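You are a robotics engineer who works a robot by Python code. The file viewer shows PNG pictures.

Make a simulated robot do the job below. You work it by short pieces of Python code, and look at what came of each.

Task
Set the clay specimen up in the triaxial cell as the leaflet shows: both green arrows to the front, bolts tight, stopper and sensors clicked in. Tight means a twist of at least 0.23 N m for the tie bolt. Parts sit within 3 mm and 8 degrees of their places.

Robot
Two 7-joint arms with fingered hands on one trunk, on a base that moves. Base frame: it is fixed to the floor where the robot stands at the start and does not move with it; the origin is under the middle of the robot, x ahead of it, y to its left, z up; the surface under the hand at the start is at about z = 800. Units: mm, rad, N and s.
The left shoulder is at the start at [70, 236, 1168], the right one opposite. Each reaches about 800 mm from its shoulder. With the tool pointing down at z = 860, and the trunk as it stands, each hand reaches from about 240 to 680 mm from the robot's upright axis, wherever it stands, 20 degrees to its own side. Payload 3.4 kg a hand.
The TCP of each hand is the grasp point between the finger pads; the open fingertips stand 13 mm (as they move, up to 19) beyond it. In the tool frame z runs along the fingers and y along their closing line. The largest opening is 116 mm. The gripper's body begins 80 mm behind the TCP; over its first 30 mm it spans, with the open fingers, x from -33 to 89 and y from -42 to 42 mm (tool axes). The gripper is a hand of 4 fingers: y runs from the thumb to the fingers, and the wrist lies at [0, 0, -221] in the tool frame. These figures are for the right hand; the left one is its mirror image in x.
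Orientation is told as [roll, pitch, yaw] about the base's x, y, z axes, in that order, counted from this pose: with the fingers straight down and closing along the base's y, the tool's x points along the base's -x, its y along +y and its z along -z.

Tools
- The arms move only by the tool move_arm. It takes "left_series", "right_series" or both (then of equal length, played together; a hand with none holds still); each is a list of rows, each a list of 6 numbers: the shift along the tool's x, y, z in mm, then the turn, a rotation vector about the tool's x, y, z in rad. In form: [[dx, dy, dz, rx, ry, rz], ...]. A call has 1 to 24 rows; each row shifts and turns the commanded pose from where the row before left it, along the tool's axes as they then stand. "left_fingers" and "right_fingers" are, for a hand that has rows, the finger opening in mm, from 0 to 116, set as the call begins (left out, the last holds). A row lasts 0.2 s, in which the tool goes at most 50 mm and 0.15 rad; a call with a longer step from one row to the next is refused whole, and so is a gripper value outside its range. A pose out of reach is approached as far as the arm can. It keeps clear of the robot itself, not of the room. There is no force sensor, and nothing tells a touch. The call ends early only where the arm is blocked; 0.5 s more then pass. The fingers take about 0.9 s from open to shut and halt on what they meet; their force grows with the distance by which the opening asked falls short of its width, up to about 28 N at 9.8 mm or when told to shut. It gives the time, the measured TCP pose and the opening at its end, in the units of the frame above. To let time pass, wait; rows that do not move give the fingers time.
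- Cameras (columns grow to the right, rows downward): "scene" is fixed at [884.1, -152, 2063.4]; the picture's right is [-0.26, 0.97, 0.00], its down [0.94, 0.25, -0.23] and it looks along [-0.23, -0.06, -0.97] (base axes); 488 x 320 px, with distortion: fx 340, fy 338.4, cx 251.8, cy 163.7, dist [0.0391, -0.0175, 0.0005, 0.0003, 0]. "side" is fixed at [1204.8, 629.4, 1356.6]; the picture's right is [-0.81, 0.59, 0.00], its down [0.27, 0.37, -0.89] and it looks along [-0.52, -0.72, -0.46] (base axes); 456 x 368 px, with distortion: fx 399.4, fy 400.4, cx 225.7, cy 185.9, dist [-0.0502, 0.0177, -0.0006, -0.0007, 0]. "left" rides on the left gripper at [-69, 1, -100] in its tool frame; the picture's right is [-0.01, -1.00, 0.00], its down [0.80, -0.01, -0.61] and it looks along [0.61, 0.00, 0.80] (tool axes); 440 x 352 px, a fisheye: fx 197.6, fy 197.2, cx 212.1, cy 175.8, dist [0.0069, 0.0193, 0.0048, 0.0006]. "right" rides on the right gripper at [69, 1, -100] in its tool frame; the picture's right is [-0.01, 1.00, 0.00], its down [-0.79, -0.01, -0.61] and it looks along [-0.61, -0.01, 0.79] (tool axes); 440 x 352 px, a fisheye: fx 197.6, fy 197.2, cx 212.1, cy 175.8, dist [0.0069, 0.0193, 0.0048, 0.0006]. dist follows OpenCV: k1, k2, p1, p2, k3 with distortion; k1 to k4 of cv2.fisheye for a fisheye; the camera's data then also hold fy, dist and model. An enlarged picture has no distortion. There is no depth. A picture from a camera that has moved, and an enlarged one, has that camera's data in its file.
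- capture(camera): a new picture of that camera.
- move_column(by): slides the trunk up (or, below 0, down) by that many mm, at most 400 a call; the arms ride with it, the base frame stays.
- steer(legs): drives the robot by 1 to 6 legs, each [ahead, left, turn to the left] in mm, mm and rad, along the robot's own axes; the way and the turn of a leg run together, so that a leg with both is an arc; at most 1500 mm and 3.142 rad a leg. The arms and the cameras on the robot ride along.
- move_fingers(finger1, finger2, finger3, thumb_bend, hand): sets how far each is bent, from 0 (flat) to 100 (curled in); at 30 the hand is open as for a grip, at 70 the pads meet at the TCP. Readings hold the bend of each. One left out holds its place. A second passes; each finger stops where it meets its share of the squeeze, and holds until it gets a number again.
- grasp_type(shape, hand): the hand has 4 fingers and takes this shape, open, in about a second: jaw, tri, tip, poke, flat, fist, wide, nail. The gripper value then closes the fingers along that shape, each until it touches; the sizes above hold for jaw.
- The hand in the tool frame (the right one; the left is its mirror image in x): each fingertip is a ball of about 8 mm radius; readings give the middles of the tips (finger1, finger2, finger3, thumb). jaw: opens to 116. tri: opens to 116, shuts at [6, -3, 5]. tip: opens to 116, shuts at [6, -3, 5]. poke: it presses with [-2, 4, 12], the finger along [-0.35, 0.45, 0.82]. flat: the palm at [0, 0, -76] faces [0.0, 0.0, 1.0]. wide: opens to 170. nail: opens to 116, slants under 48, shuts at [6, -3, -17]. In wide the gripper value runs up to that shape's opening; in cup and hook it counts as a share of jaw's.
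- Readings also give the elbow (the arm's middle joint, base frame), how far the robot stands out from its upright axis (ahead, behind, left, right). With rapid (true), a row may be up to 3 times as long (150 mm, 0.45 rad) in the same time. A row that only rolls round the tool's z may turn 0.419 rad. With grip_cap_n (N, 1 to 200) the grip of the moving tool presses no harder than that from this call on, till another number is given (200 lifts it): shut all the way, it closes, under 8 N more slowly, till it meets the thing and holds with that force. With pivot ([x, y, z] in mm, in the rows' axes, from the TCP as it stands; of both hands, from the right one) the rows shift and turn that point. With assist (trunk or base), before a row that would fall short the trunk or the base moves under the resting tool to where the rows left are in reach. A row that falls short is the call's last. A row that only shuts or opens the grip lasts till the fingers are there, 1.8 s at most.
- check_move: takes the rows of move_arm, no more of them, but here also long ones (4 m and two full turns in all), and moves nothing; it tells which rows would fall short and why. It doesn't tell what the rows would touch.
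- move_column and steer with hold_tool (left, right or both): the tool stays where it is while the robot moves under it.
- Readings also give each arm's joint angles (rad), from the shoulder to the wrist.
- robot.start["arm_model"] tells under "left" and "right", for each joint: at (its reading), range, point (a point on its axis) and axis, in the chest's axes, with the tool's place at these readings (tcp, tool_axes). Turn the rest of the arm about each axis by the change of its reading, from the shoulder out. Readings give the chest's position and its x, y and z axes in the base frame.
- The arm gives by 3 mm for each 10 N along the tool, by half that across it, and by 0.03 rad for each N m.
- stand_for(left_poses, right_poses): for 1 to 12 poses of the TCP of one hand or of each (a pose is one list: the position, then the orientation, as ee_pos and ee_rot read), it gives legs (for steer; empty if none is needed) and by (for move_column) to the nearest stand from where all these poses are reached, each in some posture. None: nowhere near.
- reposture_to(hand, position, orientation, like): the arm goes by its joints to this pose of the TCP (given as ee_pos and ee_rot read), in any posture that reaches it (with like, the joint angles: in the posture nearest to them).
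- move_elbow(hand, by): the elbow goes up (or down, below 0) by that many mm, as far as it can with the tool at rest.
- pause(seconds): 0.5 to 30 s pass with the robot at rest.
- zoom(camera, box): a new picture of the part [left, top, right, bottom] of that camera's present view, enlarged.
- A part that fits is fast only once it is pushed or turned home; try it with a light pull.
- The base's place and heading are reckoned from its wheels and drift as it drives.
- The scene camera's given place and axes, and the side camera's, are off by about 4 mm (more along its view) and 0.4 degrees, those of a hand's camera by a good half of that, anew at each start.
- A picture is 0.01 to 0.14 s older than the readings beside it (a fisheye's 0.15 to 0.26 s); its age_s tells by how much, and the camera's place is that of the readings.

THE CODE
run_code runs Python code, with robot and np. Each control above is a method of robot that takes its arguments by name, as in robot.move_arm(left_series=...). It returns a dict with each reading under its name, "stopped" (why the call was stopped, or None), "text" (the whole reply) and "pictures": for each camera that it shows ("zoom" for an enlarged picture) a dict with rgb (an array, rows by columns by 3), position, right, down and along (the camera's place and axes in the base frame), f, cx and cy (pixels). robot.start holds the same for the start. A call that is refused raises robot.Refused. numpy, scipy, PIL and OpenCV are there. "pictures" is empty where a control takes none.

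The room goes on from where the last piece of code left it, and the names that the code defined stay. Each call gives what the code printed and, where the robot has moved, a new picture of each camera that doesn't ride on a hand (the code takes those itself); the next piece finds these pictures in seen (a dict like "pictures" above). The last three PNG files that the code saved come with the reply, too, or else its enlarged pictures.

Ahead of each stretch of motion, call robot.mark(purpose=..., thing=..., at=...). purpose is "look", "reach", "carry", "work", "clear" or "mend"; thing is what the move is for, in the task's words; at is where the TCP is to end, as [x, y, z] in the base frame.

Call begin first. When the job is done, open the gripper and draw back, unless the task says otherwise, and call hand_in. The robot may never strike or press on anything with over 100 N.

Request:
begin()

```text
The code runs in /workdir/runs/start0.
time_s: 0.0
left_ee_pos: [473.5, -26.6, 1192.7]
left_ee_rot: [0.0, 0.003, -0.001]
left_finger_gap: 115.7
left_shape: jaw
left_bend: [30.0, 30.0, 30.0, 30.0]
left_fingertips: [[-19.1, 65.5, 5.0], [19.3, 65.8, 5.3], [19.5, -65.8, 4.6], [-19.7, -66.2, 5.0]]
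left_joint angles: [1.993, -0.014, -1.332, 0.967, -1.332, 1.988, -0.489]
left_elbow: [317.2, 203.9, 1287.6]
right_ee_pos: [310.7, -268.8, 1185.5]
right_ee_rot: [0.0, 0.001, 0.0]
right_finger_gap: 115.8
right_shape: jaw
right_bend: [30.0, 30.0, 30.0, 30.0]
right_fingertips: [[19.5, 66.5, 4.8], [-19.5, 66.5, 4.9], [-17.9, -65.5, 5.2], [19.3, -66.5, 4.5]]
right_joint angles: [0.267, 2.424, 0.286, 2.093, -0.564, 1.583, 2.108]
right_elbow: [39.4, -411.0, 1378.5]
trunk travel left (down, up): [-675.0, 265.0]
robot x, y, heading: [-1.4, 2.4, 0.003]
stands out: [568.0, 263.0, 292.0, 487.0]
chest position: [3.2, -1.7, 1167.9]
chest axes: [[1.0, 0.0, -0.0021], [0.0, 1.0, 0.0012], [0.0021, -0.0012, 1.0]]
at 0 s; pictures: scene, side
```

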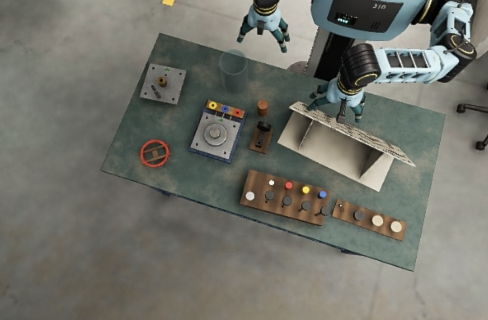

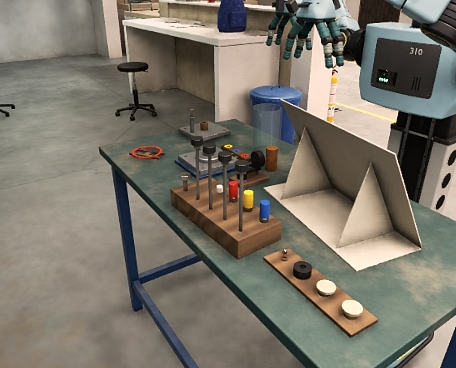

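```python
import numpy as np
from PIL import Image
print(robot.start.keys())
print(robot.start["arm_model"])
def save(p,name,scale=1):
    im=Image.fromarray(p['rgb'])
    if scale!=1: im=im.resize((int(im.width*scale),int(im.height*scale)),Image.LANCZOS)
    im.save(name)
r=robot.capture(camera="left"); L0=r['pictures']['left']; save(L0,'l.png',2)
r=robot.capture(camera="right"); R0=r['pictures']['right']; save(R0,'r.png',2)
print({k:v for k,v in L0.items() if k!='rgb'})
r=robot.zoom(camera="scene",box=[120,30,300,200]); Z=r['pictures']['zoom']; save(Z,'z.png'); print(Z['rgb'].shape,{k:v for k,v in Z.items() if k!='rgb'})
print(r['text'])
```

```text
dict_keys(['stopped', 'text', 'time_s', 'left_ee_pos', 'left_ee_rot', 'left_finger_gap', 'left_shape', 'left_bend', 'left_fingertips', 'left_joint angles', 'left_elbow', 'right_ee_pos', 'right_ee_rot', 'right_finger_gap', 'right_shape', 'right_bend', 'right_fingertips', 'right_joint angles', 'right_elbow', 'trunk travel left (down, up)', 'robot x, y, heading', 'stands out', 'chest position', 'chest axes', 'pictures', 'arm_model'])
{'left': {'at': [1.99264, -0.01396, -1.33099, 0.96674, -1.33186, 1.98845, -0.48799], 'range': [[-1.15192, 2.96706], [-0.40143, 2.56563], [-2.56563, 2.56563], [0.03491, 2.51327], [-2.86234, 2.86234], [-2.00713, 2.00713], [-3.00197, 3.00197]], 'point': [[67.5, 170.6, 0.0], [67.5, 237.5, 0.0], [142.3, 236.4, 33.7], [313.6, 205.9, 118.6], [378.4, 143.1, 164.5], [466.5, -23.4, 248.7], [466.7, -23.5, 193.7]], 'axis': [[0.0, -1.0, 0.0012], [-0.4114, 0.0011, 0.9114], [-0.9113, 0.0134, -0.4114], [0.3967, -0.2385, -0.8864], [-0.4271, 0.8068, -0.4082], [0.8833, 0.4687, 0.0022], [-0.0033, 0.0015, 1.0]], 'slides': [False, False, False, False, False, False, False], 'tcp': [467.3, -23.8, 27.3], 'tool_axes': [[-1.0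, 0.0001, -0.0033], [0.0001, 1.0, -0.0015], [0.0033, -0.0015, -1.0]]}, 'right': {'at': [0.26721, 2.42426, 0.28623, 2.09195, -0.56357, 1.58284, 2.10818], 'range': [[-1.15192, 2.96706], [-0.40143, 2.56563], [-2.56563, 2.56563], [0.03491, 2.51327], [-2.86234, 2.86234], [-2.00713, 2.00713], [-3.00197, 3.00197]], 'point': [[67.5, -167.8, 0.4], [67.5, -234.7, 0.5], [51.0, -288.6, 60.2], [37.7, -408.2, 211.8], [128.7, -371.7, 237.5], [306.0, -266.1, 240.5], [306.1, -266.2, 185.5]], 'axis': [[0.0, -1.0, 0.0012], [-0.9639, -0.0003, -0.2661], [-0.2006, -0.6565, 0.7272], [-0.4399, 0.7236, 0.5319], [0.859, 0.5118, 0.0143], [-0.5118, 0.8591, -0.0027], [0.0033, -0.0012, -1.0]], 'slides': [False, False, False, False, False, False, False], 'tcp': [306.7, -266.4, 19.0], 'tool_axes': [[-1.0, 0.0, -0.0033], [0.0, 1.0, -0.0012], [0.0033, -0.0012, -1.0]]}}
{'position': array([ 542.2,  -25.8, 1292.2]), 'right': array([ 0.011, -1.   , -0.001]), 'down': array([-0.7937, -0.0092,  0.6083]), 'along': array([-0.6083, -0.0059, -0.7937]), 'f': 197.6, 'cx': 212.1, 'cy': 175.8, 'fy': 197.2, 'dist': array([0.0069, 0.0193, 0.0048, 0.0006]), 'model': 'fisheye', 'age_s': 0.248}
(321, 488, 3) {'position': array([ 884.1, -152. , 2063.4]), 'right': array([-0.2557,  0.9668,  0.    ]), 'down': array([ 0.9399,  0.2485, -0.2341]), 'along': array([-0.2263, -0.0599, -0.9722]), 'f': 642.1, 'cx': 322.2, 'cy': 252.2, 'age_s': 0.036}
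1.89 times; it has an f, cx and cy of its own
at 0 s; pictures: l.png, r.png, z.png
```

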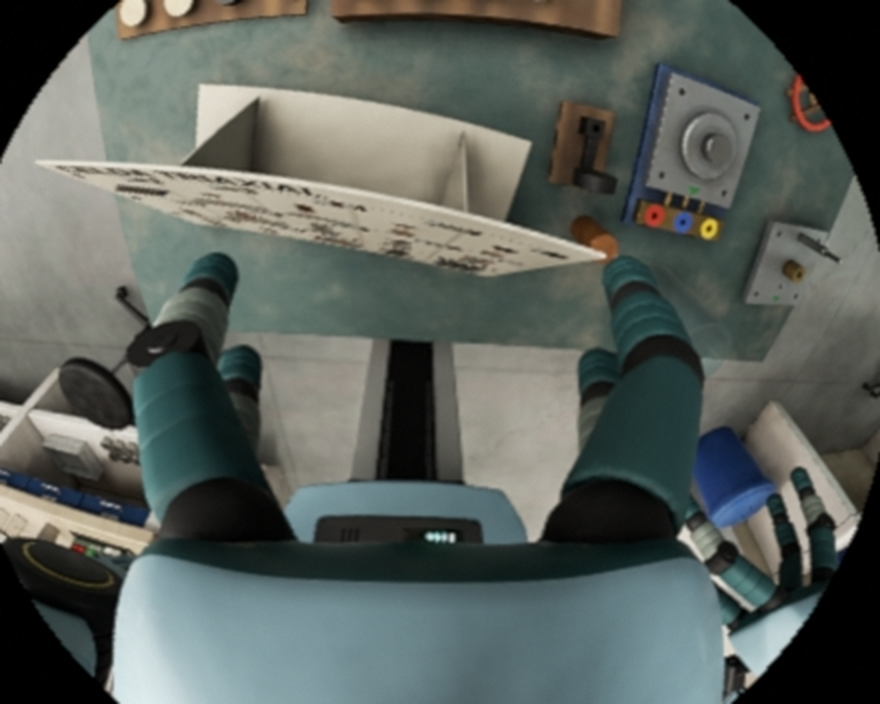

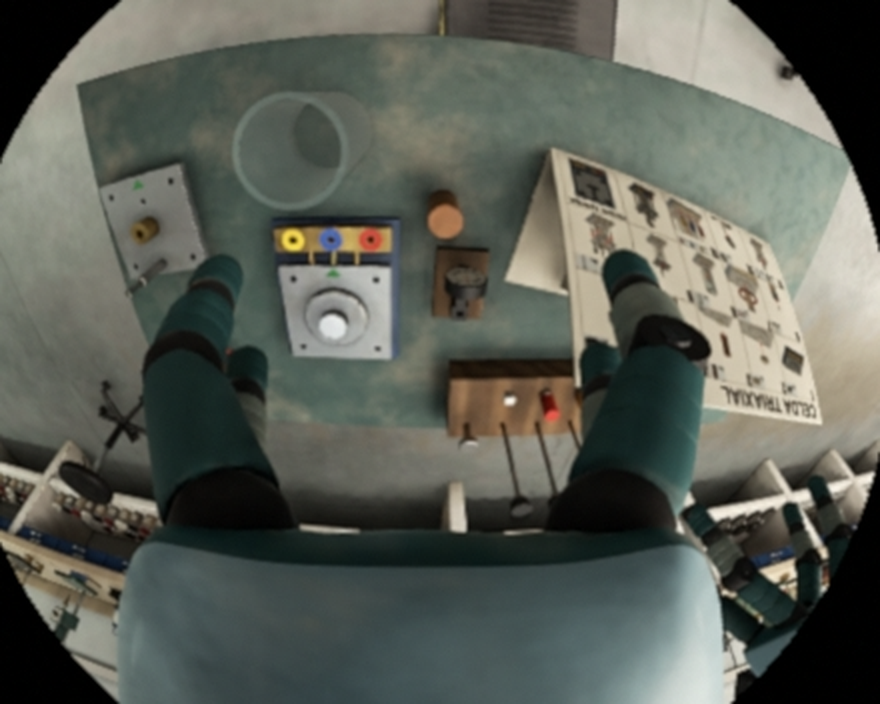

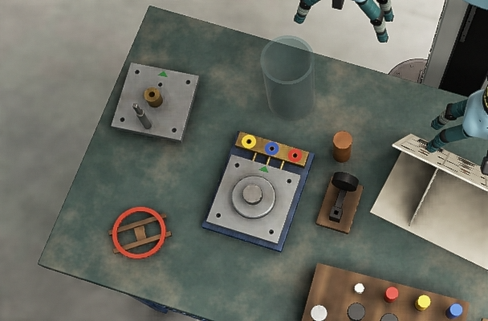

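```python
r=robot.zoom(camera="right",box=[265,65,425,220]); Z=r['pictures']['zoom']; print(Z['rgb'].shape,{k:v for k,v in Z.items() if k!='rgb'})
Image.fromarray(Z['rgb']).rotate(180).resize((Z['rgb'].shape[1]*2,Z['rgb'].shape[0]*2),Image.LANCZOS).save('z.png')
r=robot.zoom(camera="right",box=[270,70,345,140]); Z=r['pictures']['zoom']
Image.fromarray(Z['rgb']).rotate(180).resize((Z['rgb'].shape[1]*2,Z['rgb'].shape[0]*2),Image.LANCZOS).save('z2.png')
r=robot.zoom(camera="right",box=[340,120,415,215]); Z=r['pictures']['zoom']
Image.fromarray(Z['rgb']).rotate(180).resize((Z['rgb'].shape[1]*2,Z['rgb'].shape[0]*2),Image.LANCZOS).save('z3.png')
```

```text
(440, 440, 3) {'position': array([ 243.6, -269.2, 1285.5]), 'right': array([ 9.8e-03,  1.0e+00, -5.0e-04]), 'down': array([ 0.7951, -0.0074,  0.6064]), 'along': array([ 0.6064, -0.0064, -0.7952]), 'f': 175.5, 'cx': 63.4, 'cy': 376.3, 'age_s': 0.203}
at 0 s; pictures: z.png, z2.png, z3.png
```

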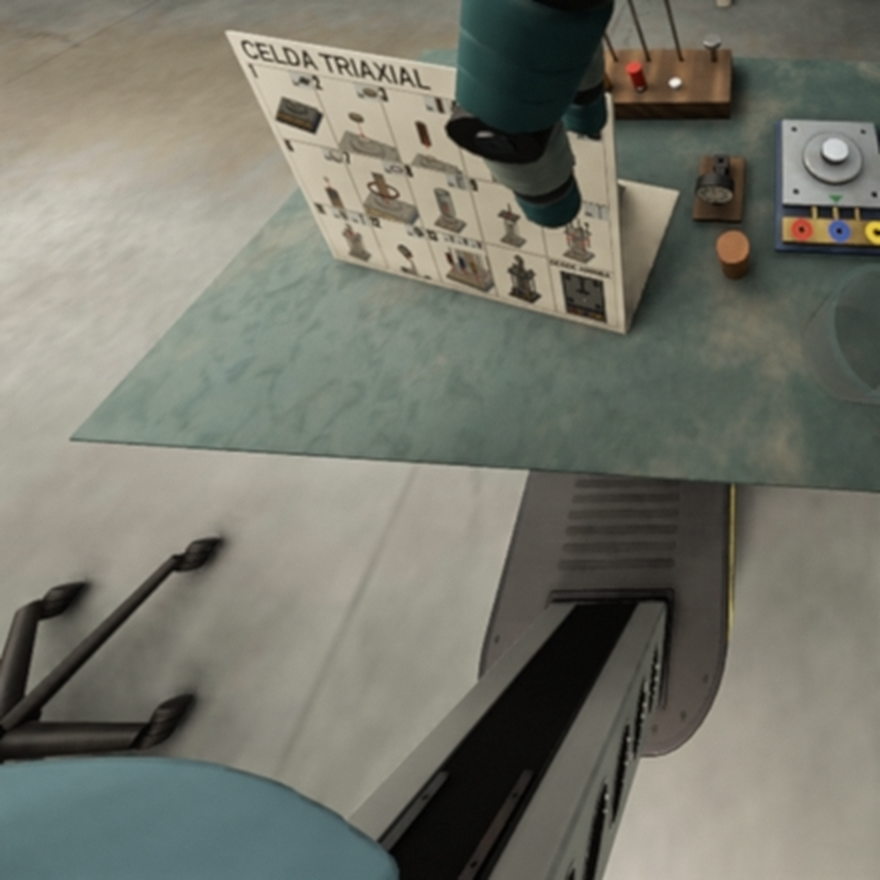

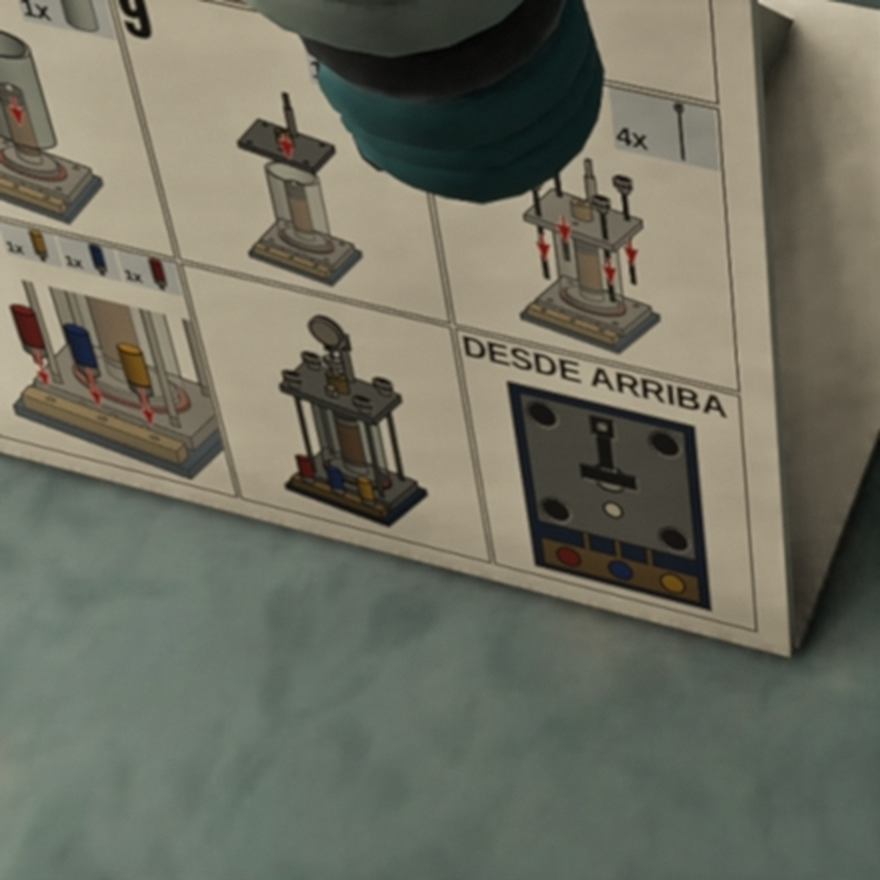

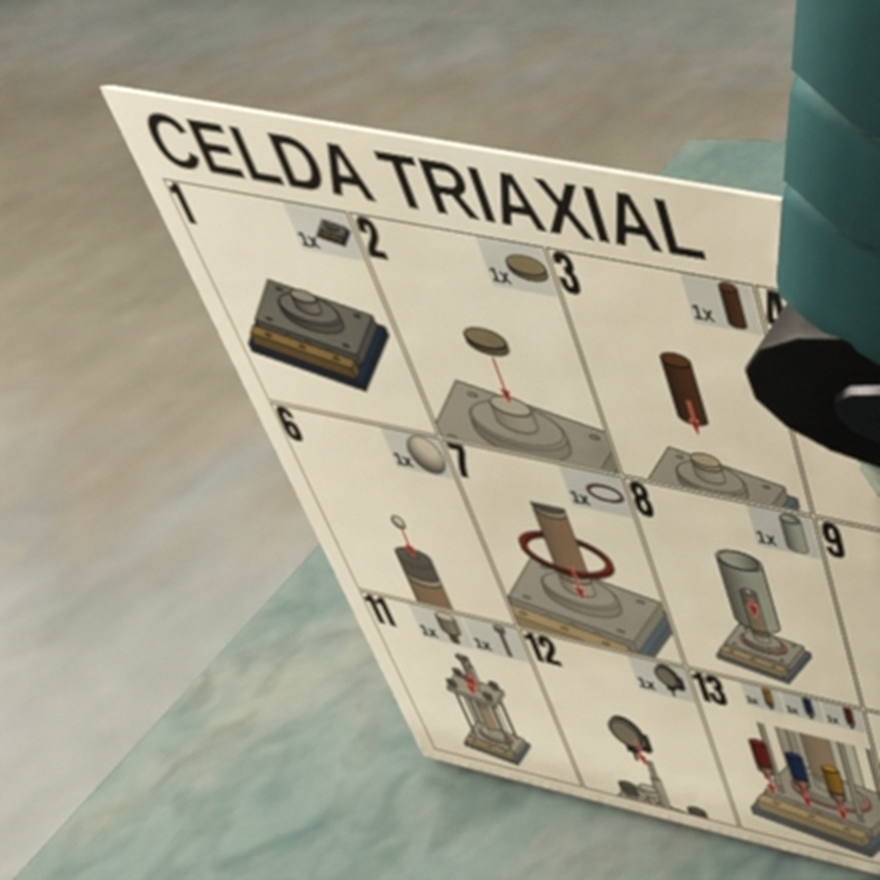

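```python
import cv2
def zoom(cam,box,name=None,rot=0,scale=2):
    r=robot.zoom(camera=cam,box=[float(b) for b in box]); Z=r['pictures']['zoom']
    if name:
        im=Image.fromarray(Z['rgb']).rotate(rot)
        im.resize((int(im.width*scale),int(im.height*scale)),Image.LANCZOS).save(name)
    return Z
zoom("right",[345,105,390,150],'z.png',180)
zoom("right",[315,90,360,135],'z2.png',180)
zoom("right",[275,72,320,117],'z3.png',180)
```

```text
at 0 s; pictures: z.png, z2.png, z3.png
```

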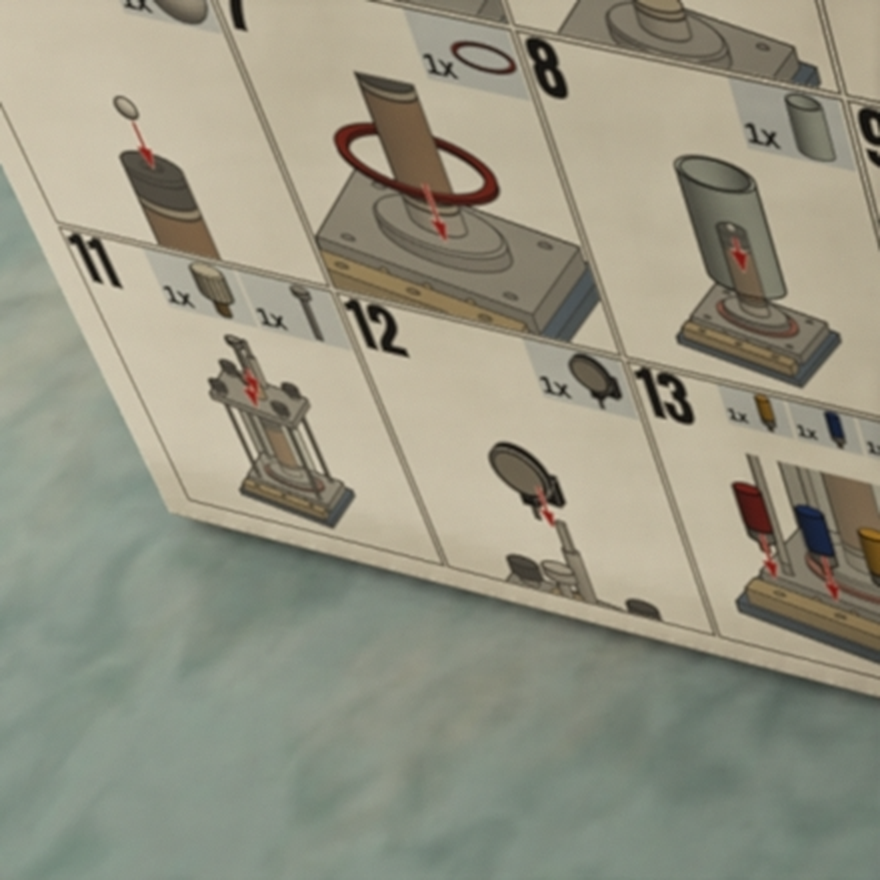

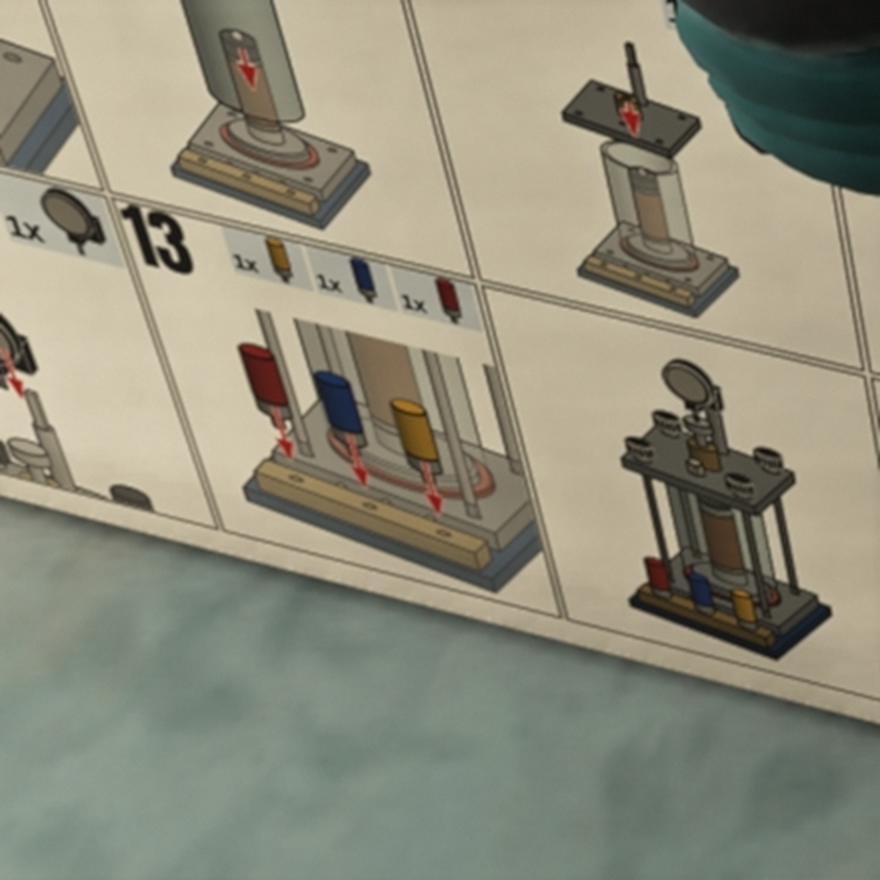

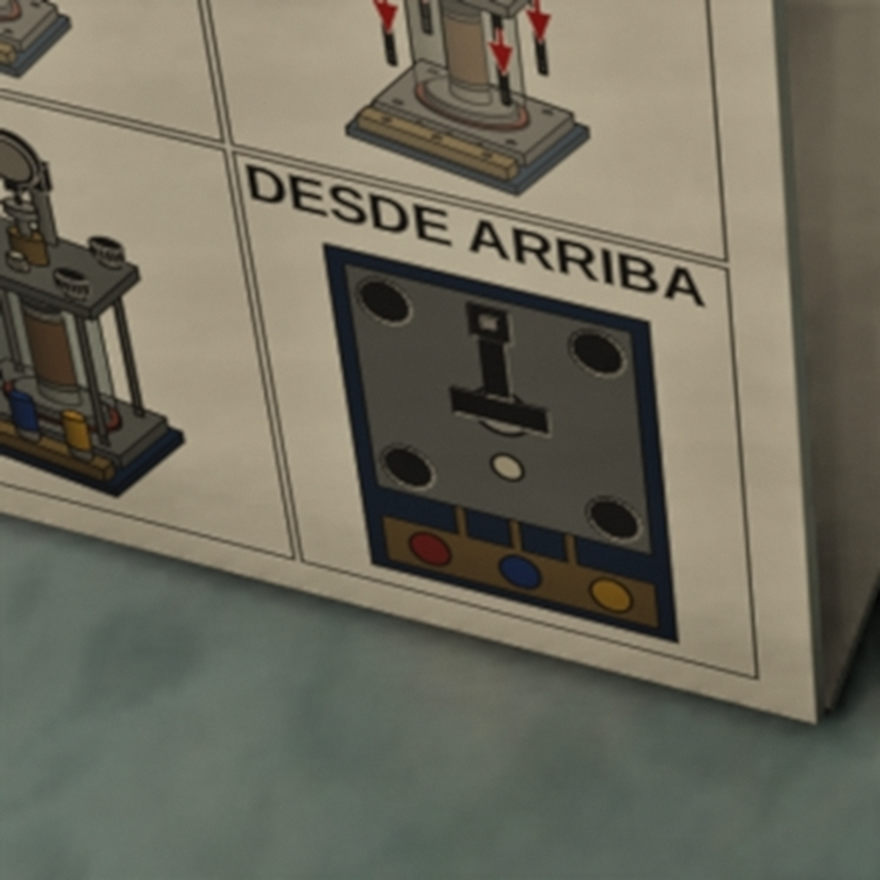

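```python
zoom("left",[190,90,300,150],'z.png',0)
zoom("side",[255,235,385,340],'z2.png',0)
zoom("side",[160,125,290,260],'z3.png',0)
```

```text
at 0 s; pictures: z.png, z2.png, z3.png
```

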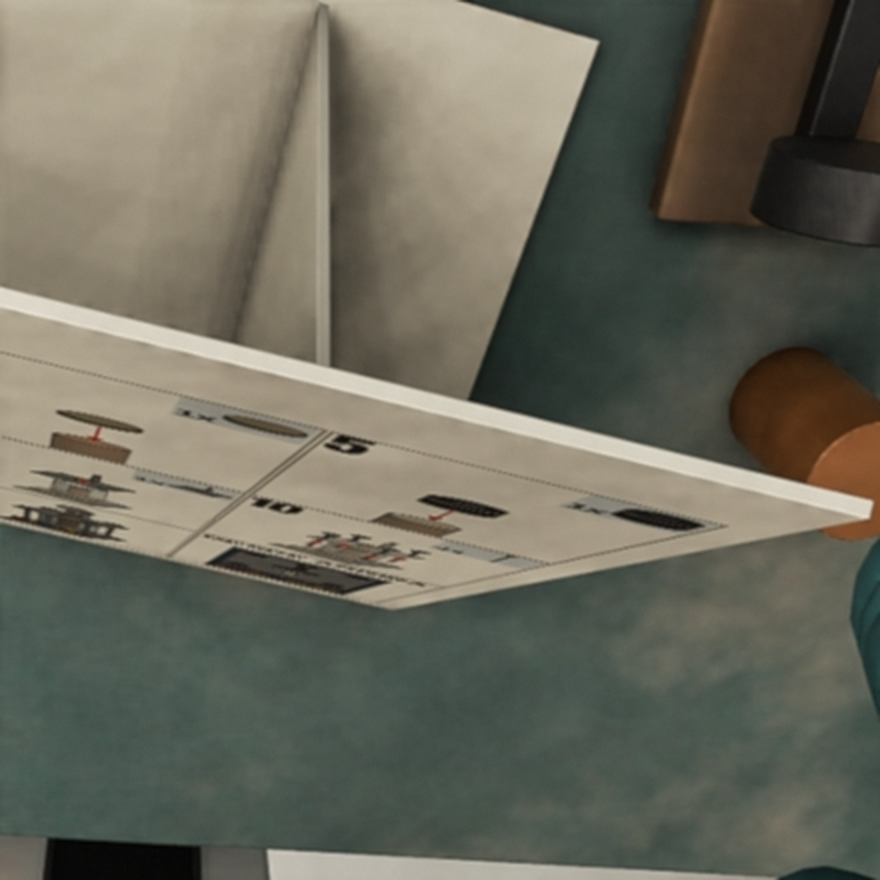

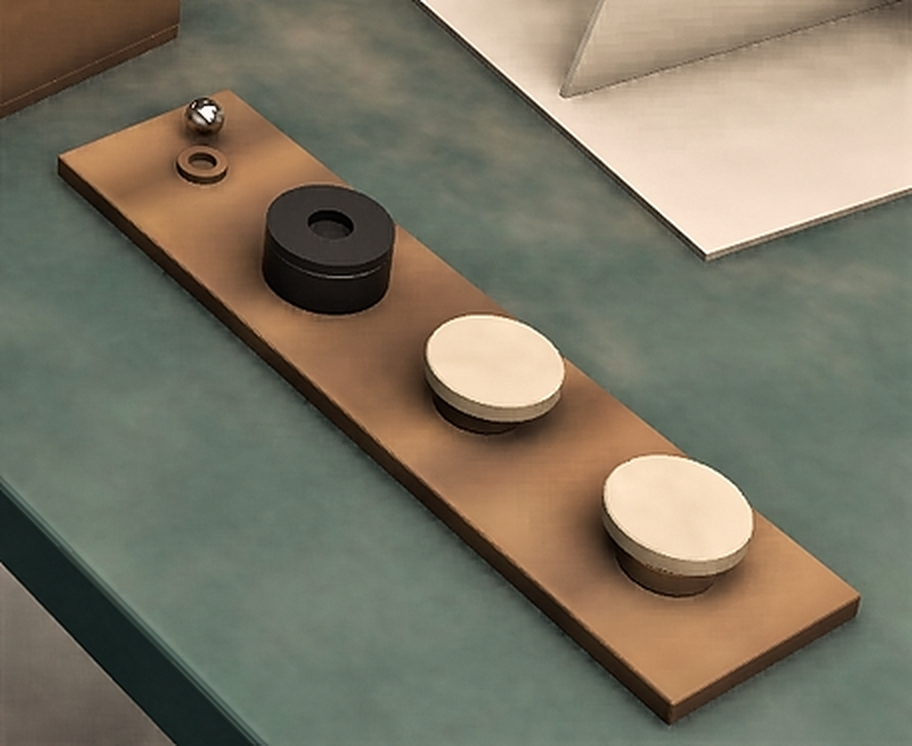

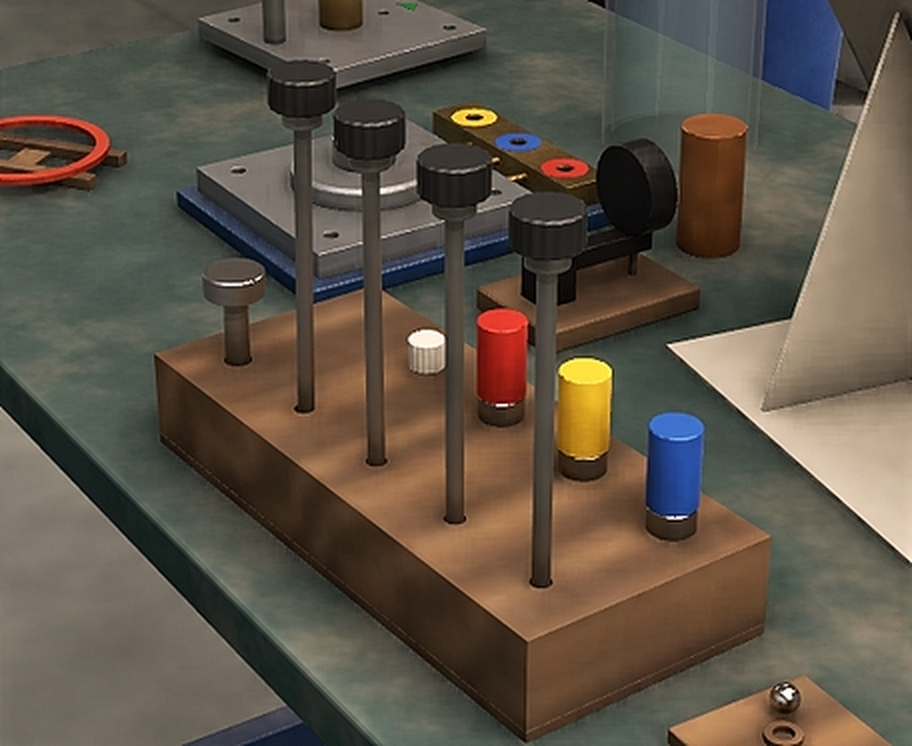

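```python
zoom("scene",[325,190,410,250],'z.png',0)
zoom("scene",[235,162,340,232],'z2.png',0)
zoom("scene",[180,92,285,170],'z3.png',0)
```

```text
at 0 s; pictures: z.png, z2.png, z3.png
```

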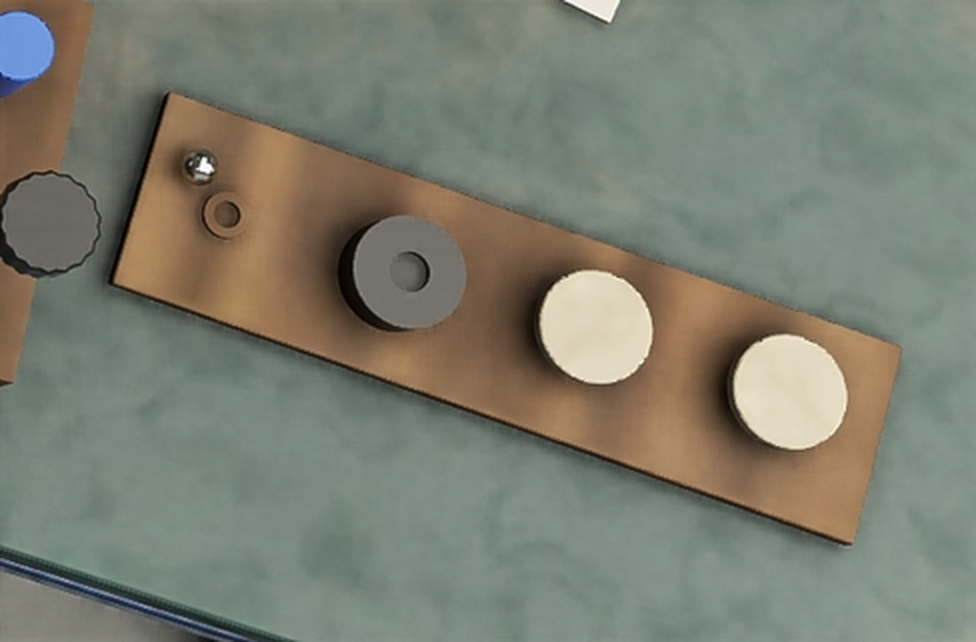

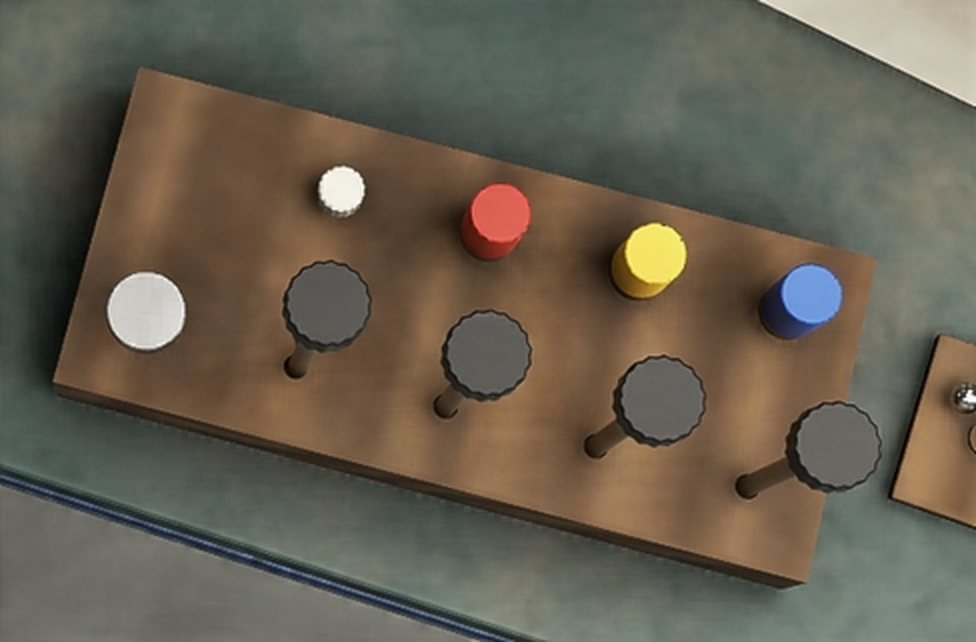

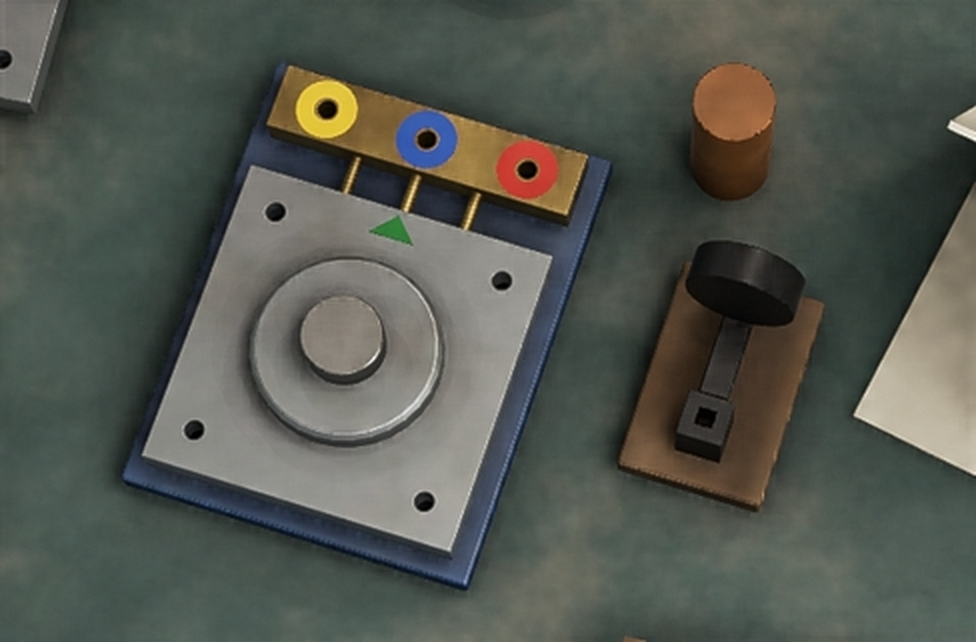

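```python
zoom("scene",[130,55,200,112],'z.png',0)
zoom("scene",[125,128,185,178],'z2.png',0)
zoom("side",[165,90,295,190],'z3.png',0)
```

```text
at 0 s; pictures: z.png, z2.png, z3.png
```

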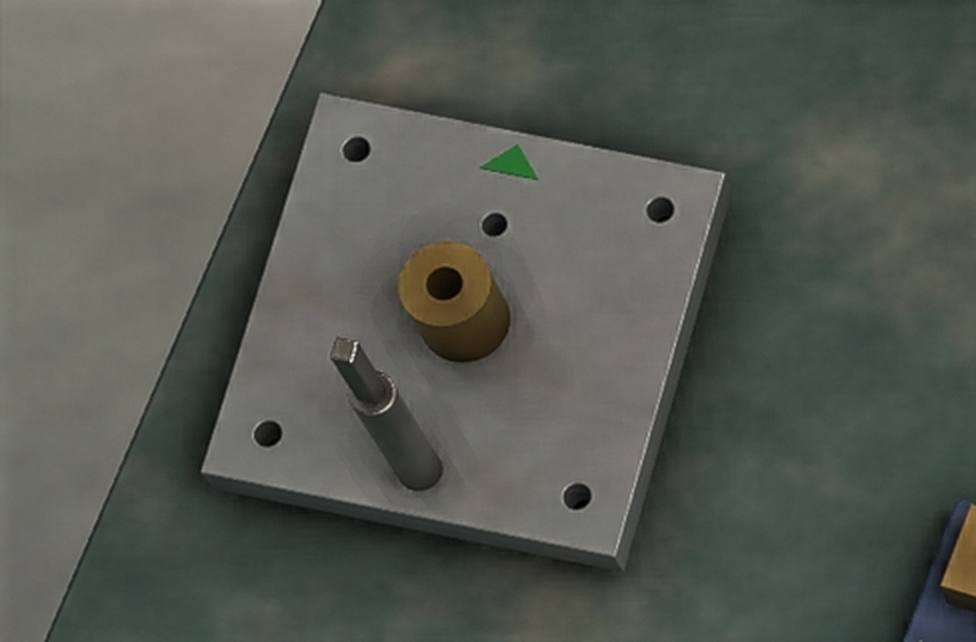

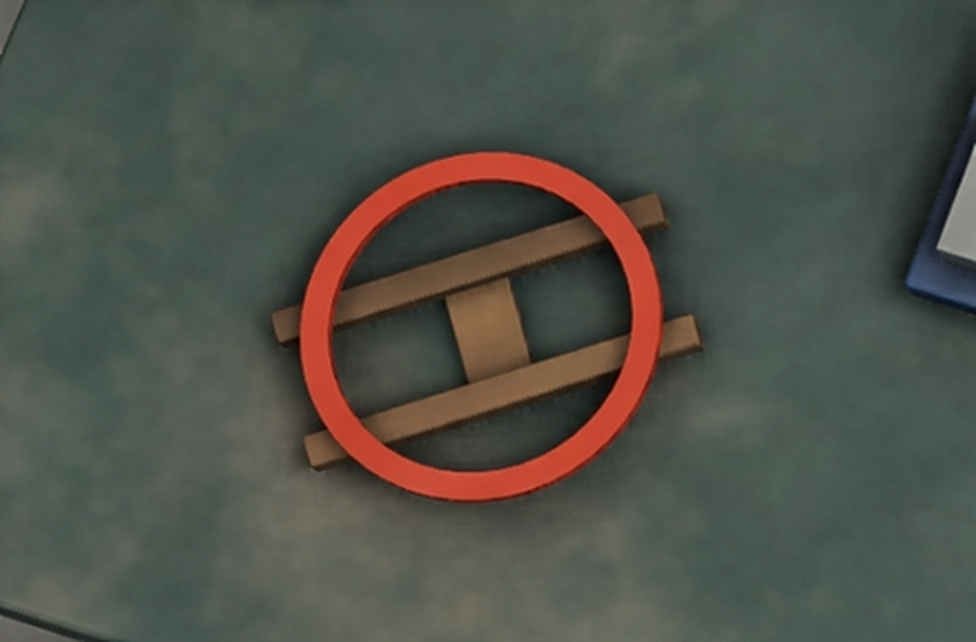

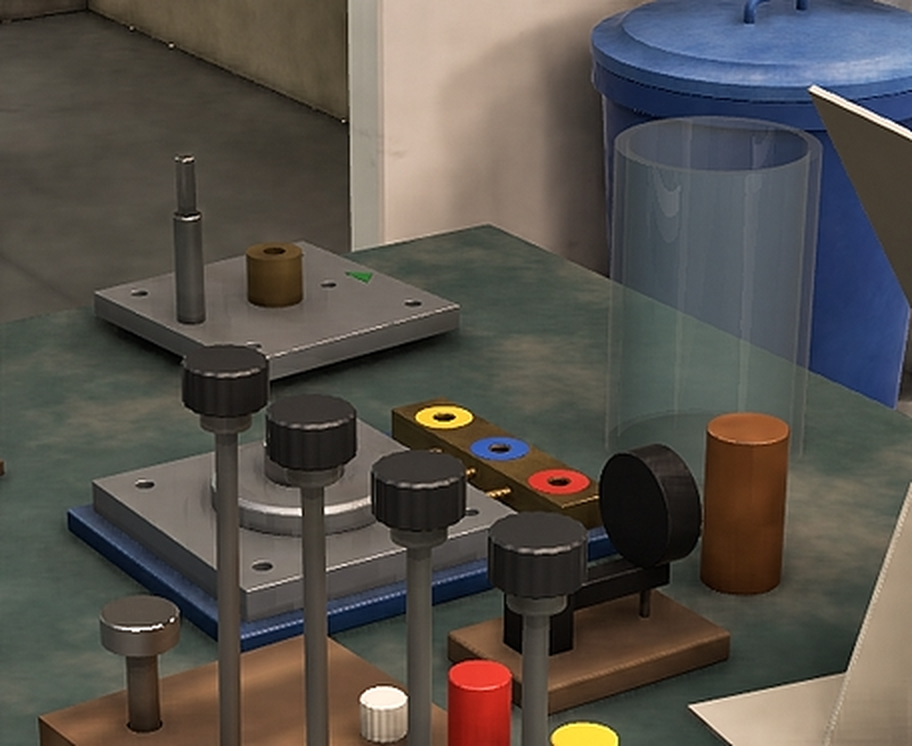

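```python
zoom("right",[130,100,205,185],'z.png',180)
zoom("right",[205,90,260,165],'z2.png',180)
zoom("right",[45,78,110,150],'z3.png',180)
```

```text
at 0 s; pictures: z.png, z2.png, z3.png
```

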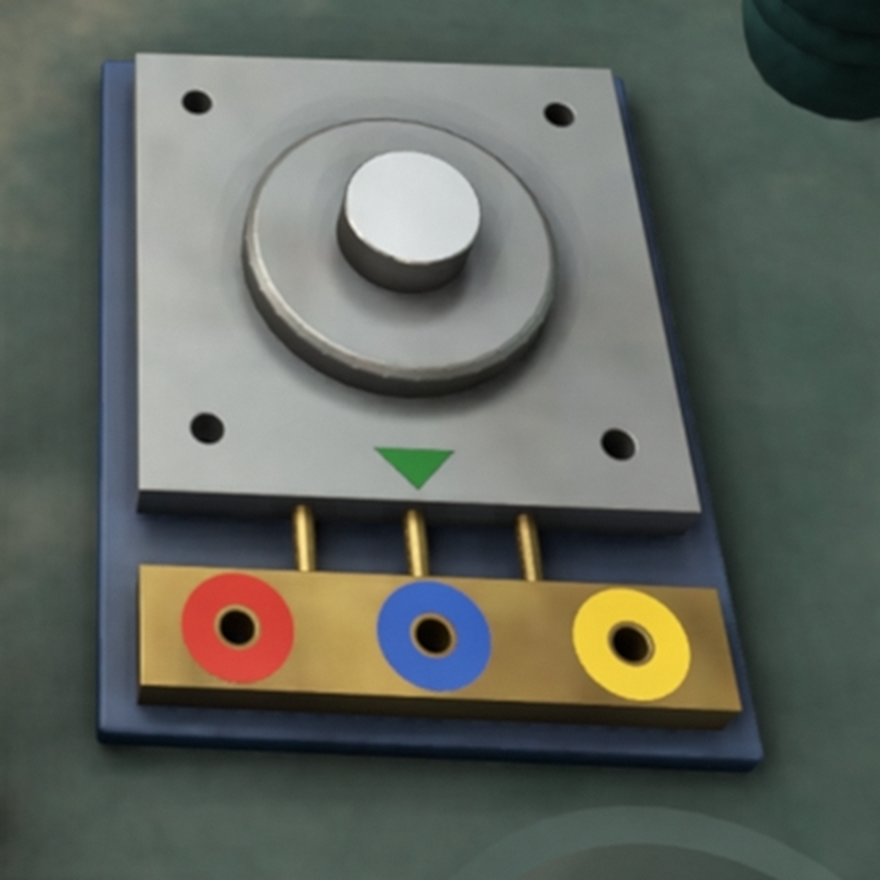

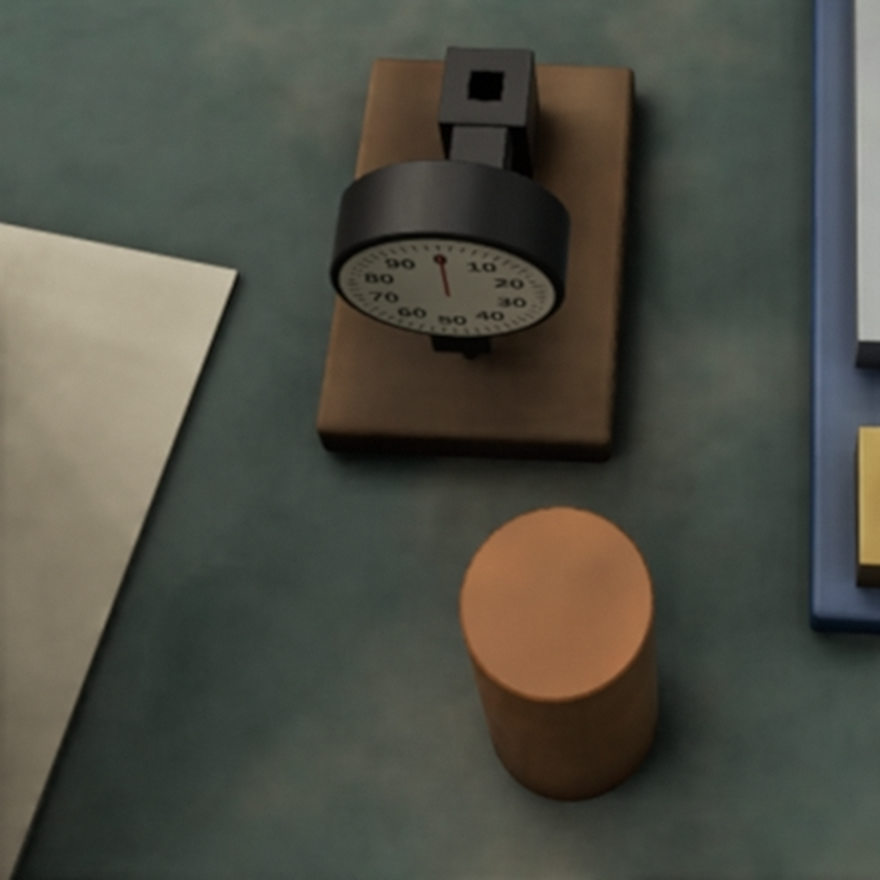

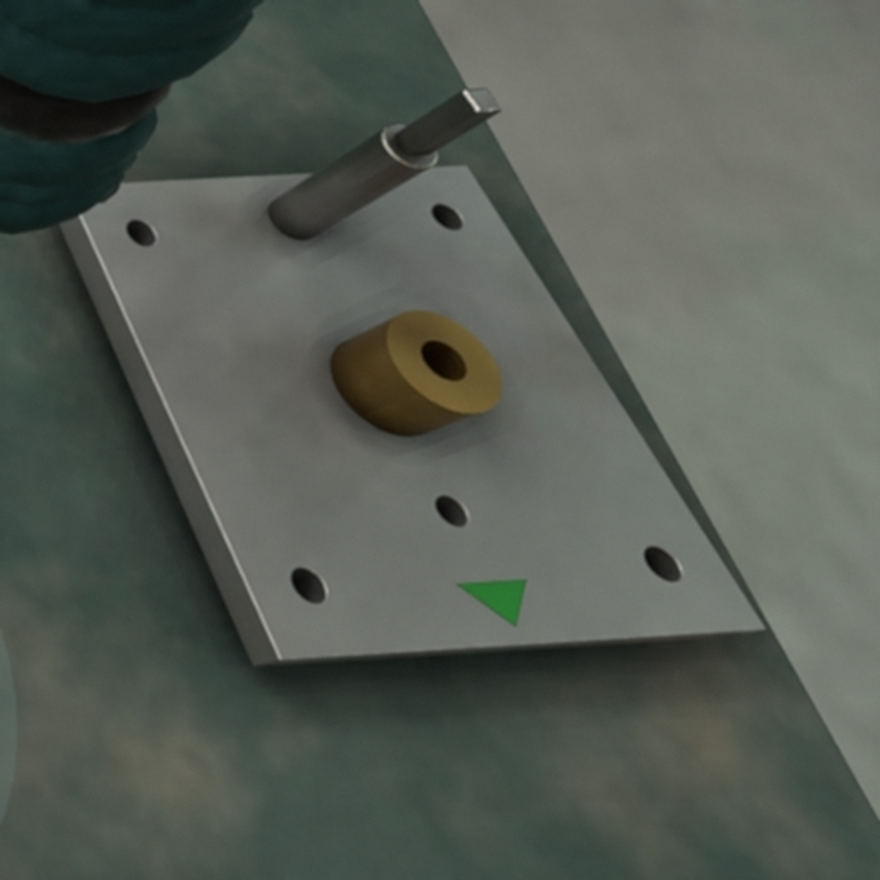

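```python
import cv2, pickle
from scipy.spatial.transform import Rotation as Rot
from scipy.optimize import least_squares
from scipy import ndimage as ndi
from PIL import ImageDraw
np.set_printoptions(precision=2,suppress=True,linewidth=160)
PICS={}
def Z_(cam,box,key=None):
    r=robot.zoom(camera=cam,box=[float(b) for b in box]); Z=dict(r['pictures']['zoom']); Z['cam']=cam
    if key: PICS[key]=Z
    return Z
def camR(p):
    M=np.array([p['right'],p['down'],p['along']],float).T
    U,_,Vt=np.linalg.svd(M); return U@Vt
def ray(p,u,v):
    d=np.array([(u-p['cx'])/p['f'],(v-p['cy'])/p.get('fy',p['f']),1.0]); d=camR(p)@d
    return np.array(p['position'],float),d/np.linalg.norm(d)
def onz(p,u,v,z):
    o,d=ray(p,u,v); return o+d*(z-o[2])/d[2]
def tri(rays):
    A=np.zeros((3,3));b=np.zeros(3)
    for o,d in rays:
        M=np.eye(3)-np.outer(d,d);A+=M;b+=M@o
    X=np.linalg.solve(A,b)
    return X,[float(np.linalg.norm(np.cross(X-o,d))) for o,d in rays]
a=Z_("scene",[180,92,285,170],'s_base'); b=Z_("side",[165,90,295,190],'d_base'); c=Z_("right",[130,100,205,185],'r_base')
print({k:v for k,v in a.items() if k!='rgb'},a['rgb'].shape)
h=lambda p,u,v: ray(p,(u+.5)/2-.5,(v+.5)/2-.5)
hr=lambda p,u,v: ray(p,(879-u+.5)/2-.5,(879-v+.5)/2-.5)
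for n,pa,pb,pc in [('yellow',(327,109),(443,417),(630,643)),('blue',(427,139),(499,448),(433,634)),('red',(527,169),(559,482),(237,627)),('holeFarR',(194,429),(144,484),(559,114)),('holeFarL',(424,501),(262,566),(196,102))]:
    print(n,tri([h(a,*pa),h(b,*pb)]),tri([h(a,*pa),h(b,*pb),hr(c,*pc)]))
print('spec top',tri([h(a,734,101),h(b,748,429)]))
a=Z_("scene",[325,190,410,250],'s_tray'); b=Z_("side",[255,235,385,340],'d_tray')
for n,pa,pb in [('ball',(199,167),(204,116)),('cap',(409,272),(330,224)),('st1',(596,326),(495,361)),('st2',(789,392),(678,508)),('c1',(168,93),(229,91)),('c2',(901,349),(860,597)),('c3',(852,543),(670,706))]:
    print(n,tri([h(a,*pa),h(b,*pb)]))
a=Z_("scene",[235,162,340,232],'s_rack'); b=Z_("side",[160,125,290,260],'d_rack')
for n,pa,pb in [('piston',(147,310),(233,271)),('b1',(328,303),(301,73)),('b2',(487,353),(369,112)),('b3',(660,399),(454,157)),('b4',(835,446),(548,208)),('stop',(342,189),(426,338)),('red',(500,212),(502,320)),('yel',(656,253),(585,371)),('blue',(811,293),(677,425)),('h1',(295,367),(304,409)),('h4',(747,486),(541,583)),('c',(875,260),(770,537))]:
    print(n,tri([h(a,*pa),h(b,*pb)]))
a=Z_("scene",[130,55,200,112],'s_top'); b=PICS['d_base']
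for n,pa,pb in [('bush',(444,283),(274,250)),('post',(345,349),(184,158)),('vent',(494,224),(329,284)),('h',(660,209),(413,303)),('h',(267,433),(139,293))]:
    print(n,tri([h(a,*pa),h(b,*pb)]))
a=Z_("scene",[125,128,185,178],'s_ring'); print('ring',onz(a,481/2,325/2,815),onz(a,300/2,335/2,815),onz(a,662/2,315/2,815))
```

```text
{'position': array([ 884.1, -152. , 2063.4]), 'right': array([-0.26,  0.97,  0.  ]), 'down': array([ 0.94,  0.25, -0.23]), 'along': array([-0.23, -0.06, -0.97]), 'f': 1395.2, 'cx': 322.8, 'cy': 295.0, 'age_s': 0.036, 'cam': 'scene'} (321, 488, 3)
yellow (array([ 413.64, -434.92,  834.84]), [3.531040734845667, 3.531040734845853]) (array([ 412.7 , -435.24,  833.76]), [3.144358744589809, 4.013710080047243, 1.0284575037781039])
blue (array([ 416.07, -385.09,  834.87]), [3.4404644734599032, 3.4404644734599636]) (array([ 415.2 , -385.59,  833.94]), [3.2243845917305327, 3.7421627630408674, 0.6786028023351455])
red (array([ 417.93, -335.58,  833.92]), [3.1408253733822877, 3.1408253733821483]) (array([ 417.35, -336.09,  833.31]), [3.13170272749612, 3.2055884958931293, 0.40108090771484267])
holeFarR (array([ 580.85, -449.67,  834.38]), [3.869219679413269, 3.869219679413452]) (array([ 579.55, -450.84,  832.41]), [3.5858882874393103, 4.447232624748357, 1.2372959099407808])
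holeFarL (array([ 586.35, -338.18,  833.74]), [3.556470543849848, 3.556470543849796]) (array([ 585.16, -339.37,  831.98]), [3.525176786068262, 3.8960367329565186, 1.0202093442856102])
spec top (array([ 379.87, -246.34,  881.19]), [2.977945144196362, 2.97794514419644])
ball (array([666.61, 120.08, 818.97]), [2.8707240310290896, 2.8707240310290314])
cap (array([685.17, 192.81, 830.63]), [2.787233243168954, 2.7872332431688043])
st1 (array([685.86, 258.66, 824.63]), [2.819532628195369, 2.819532628195408])
st2 (array([690.51, 325.51, 823.96]), [2.46211405776048, 2.4621140577606866])
c1 (array([642.35, 106.77, 810.6 ]), [2.4076083596405056, 2.407608359640159])
c2 (array([663.99, 365.8 , 809.17]), [2.3920638092339206, 2.392063809234044])
c3 (array([732.83, 359.58, 808.66]), [3.0502322782466478, 3.05023227824651])
piston (array([ 728.56, -201.78,  903.5 ]), [3.6971721370276067, 3.697172137027456])
b1 (array([ 726.42, -138.37, 1022.38]), [3.13067375414533, 3.130673754145164])
b2 (array([ 728.86,  -82.6 , 1022.48]), [2.81343653551881, 2.813436535518633])
b3 (array([ 728.8 ,  -23.03, 1022.26]), [2.573020301208835, 2.573020301208837])
b4 (array([ 728.86,   36.92, 1021.66]), [2.3688584319738433, 2.3688584319739436])
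stop (array([ 658.56, -141.92,  871.15]), [3.302956584914894, 3.3029565849148916])
red (array([658.14, -82.46, 904.98]), [3.1133870366634797, 3.1133870366634344])
yel (array([658.27, -22.17, 904.69]), [3.130223018759181, 3.1302230187591595])
blue (array([657.8 ,  37.53, 904.67]), [2.714674137009558, 2.7146741370097036])
h1 (array([ 728.43, -142.33,  854.62]), [3.4182808882091553, 3.418280888209032])
h4 (array([728.02,  37.55, 853.57]), [3.239470138804391, 3.239470138804454])
c (array([628.59,  67.4 , 853.97]), [2.7218417627612124, 2.721841762761016])
bush (array([ 373.51, -651.44,  857.84]), [3.288006946072409, 3.288006946072398])
post (array([ 431.63, -648.73,  921.95]), [3.6592038697656957, 3.6592038697657143])
vent (array([ 335.13, -653.25,  829.48]), [3.200216011137289, 3.200216011136905])
h (array([ 314.52, -598.46,  829.18]), [3.2967642709419076, 3.2967642709421843])
h (array([ 431.68, -704.97,  829.13]), [3.5330560835661116, 3.5330560835660476])
ring [ 648.43 -596.    815.  ] [ 665.11 -647.03  815.  ] [ 631.73 -544.92  815.  ]
at 0 s; pictures: 029_zoom.png, 030_zoom.png, 031_zoom.png
```

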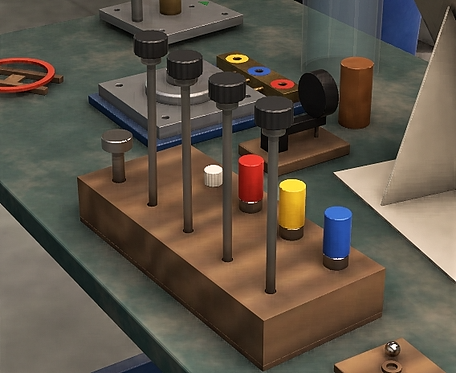

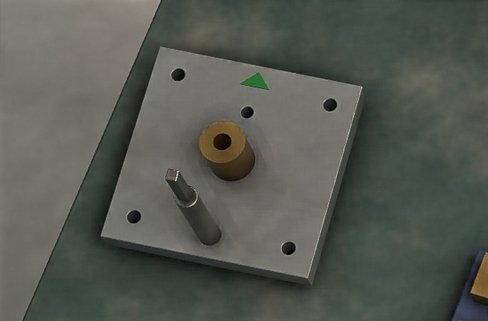

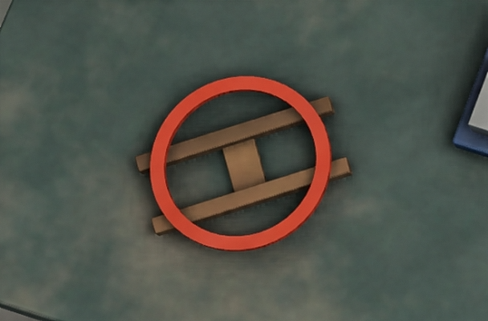

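```python
a=Z_("scene",[265,85,455,210],'s_leaf'); b=Z_("side",[245,80,456,290],'d_leaf'); c=Z_("side",[80,130,300,368],'d_under')
for n,p in [('z.png',a),('z2.png',b),('z3.png',c)]: save(p,n,2)
```

```text
at 0 s; pictures: z.png, z2.png, z3.png
```

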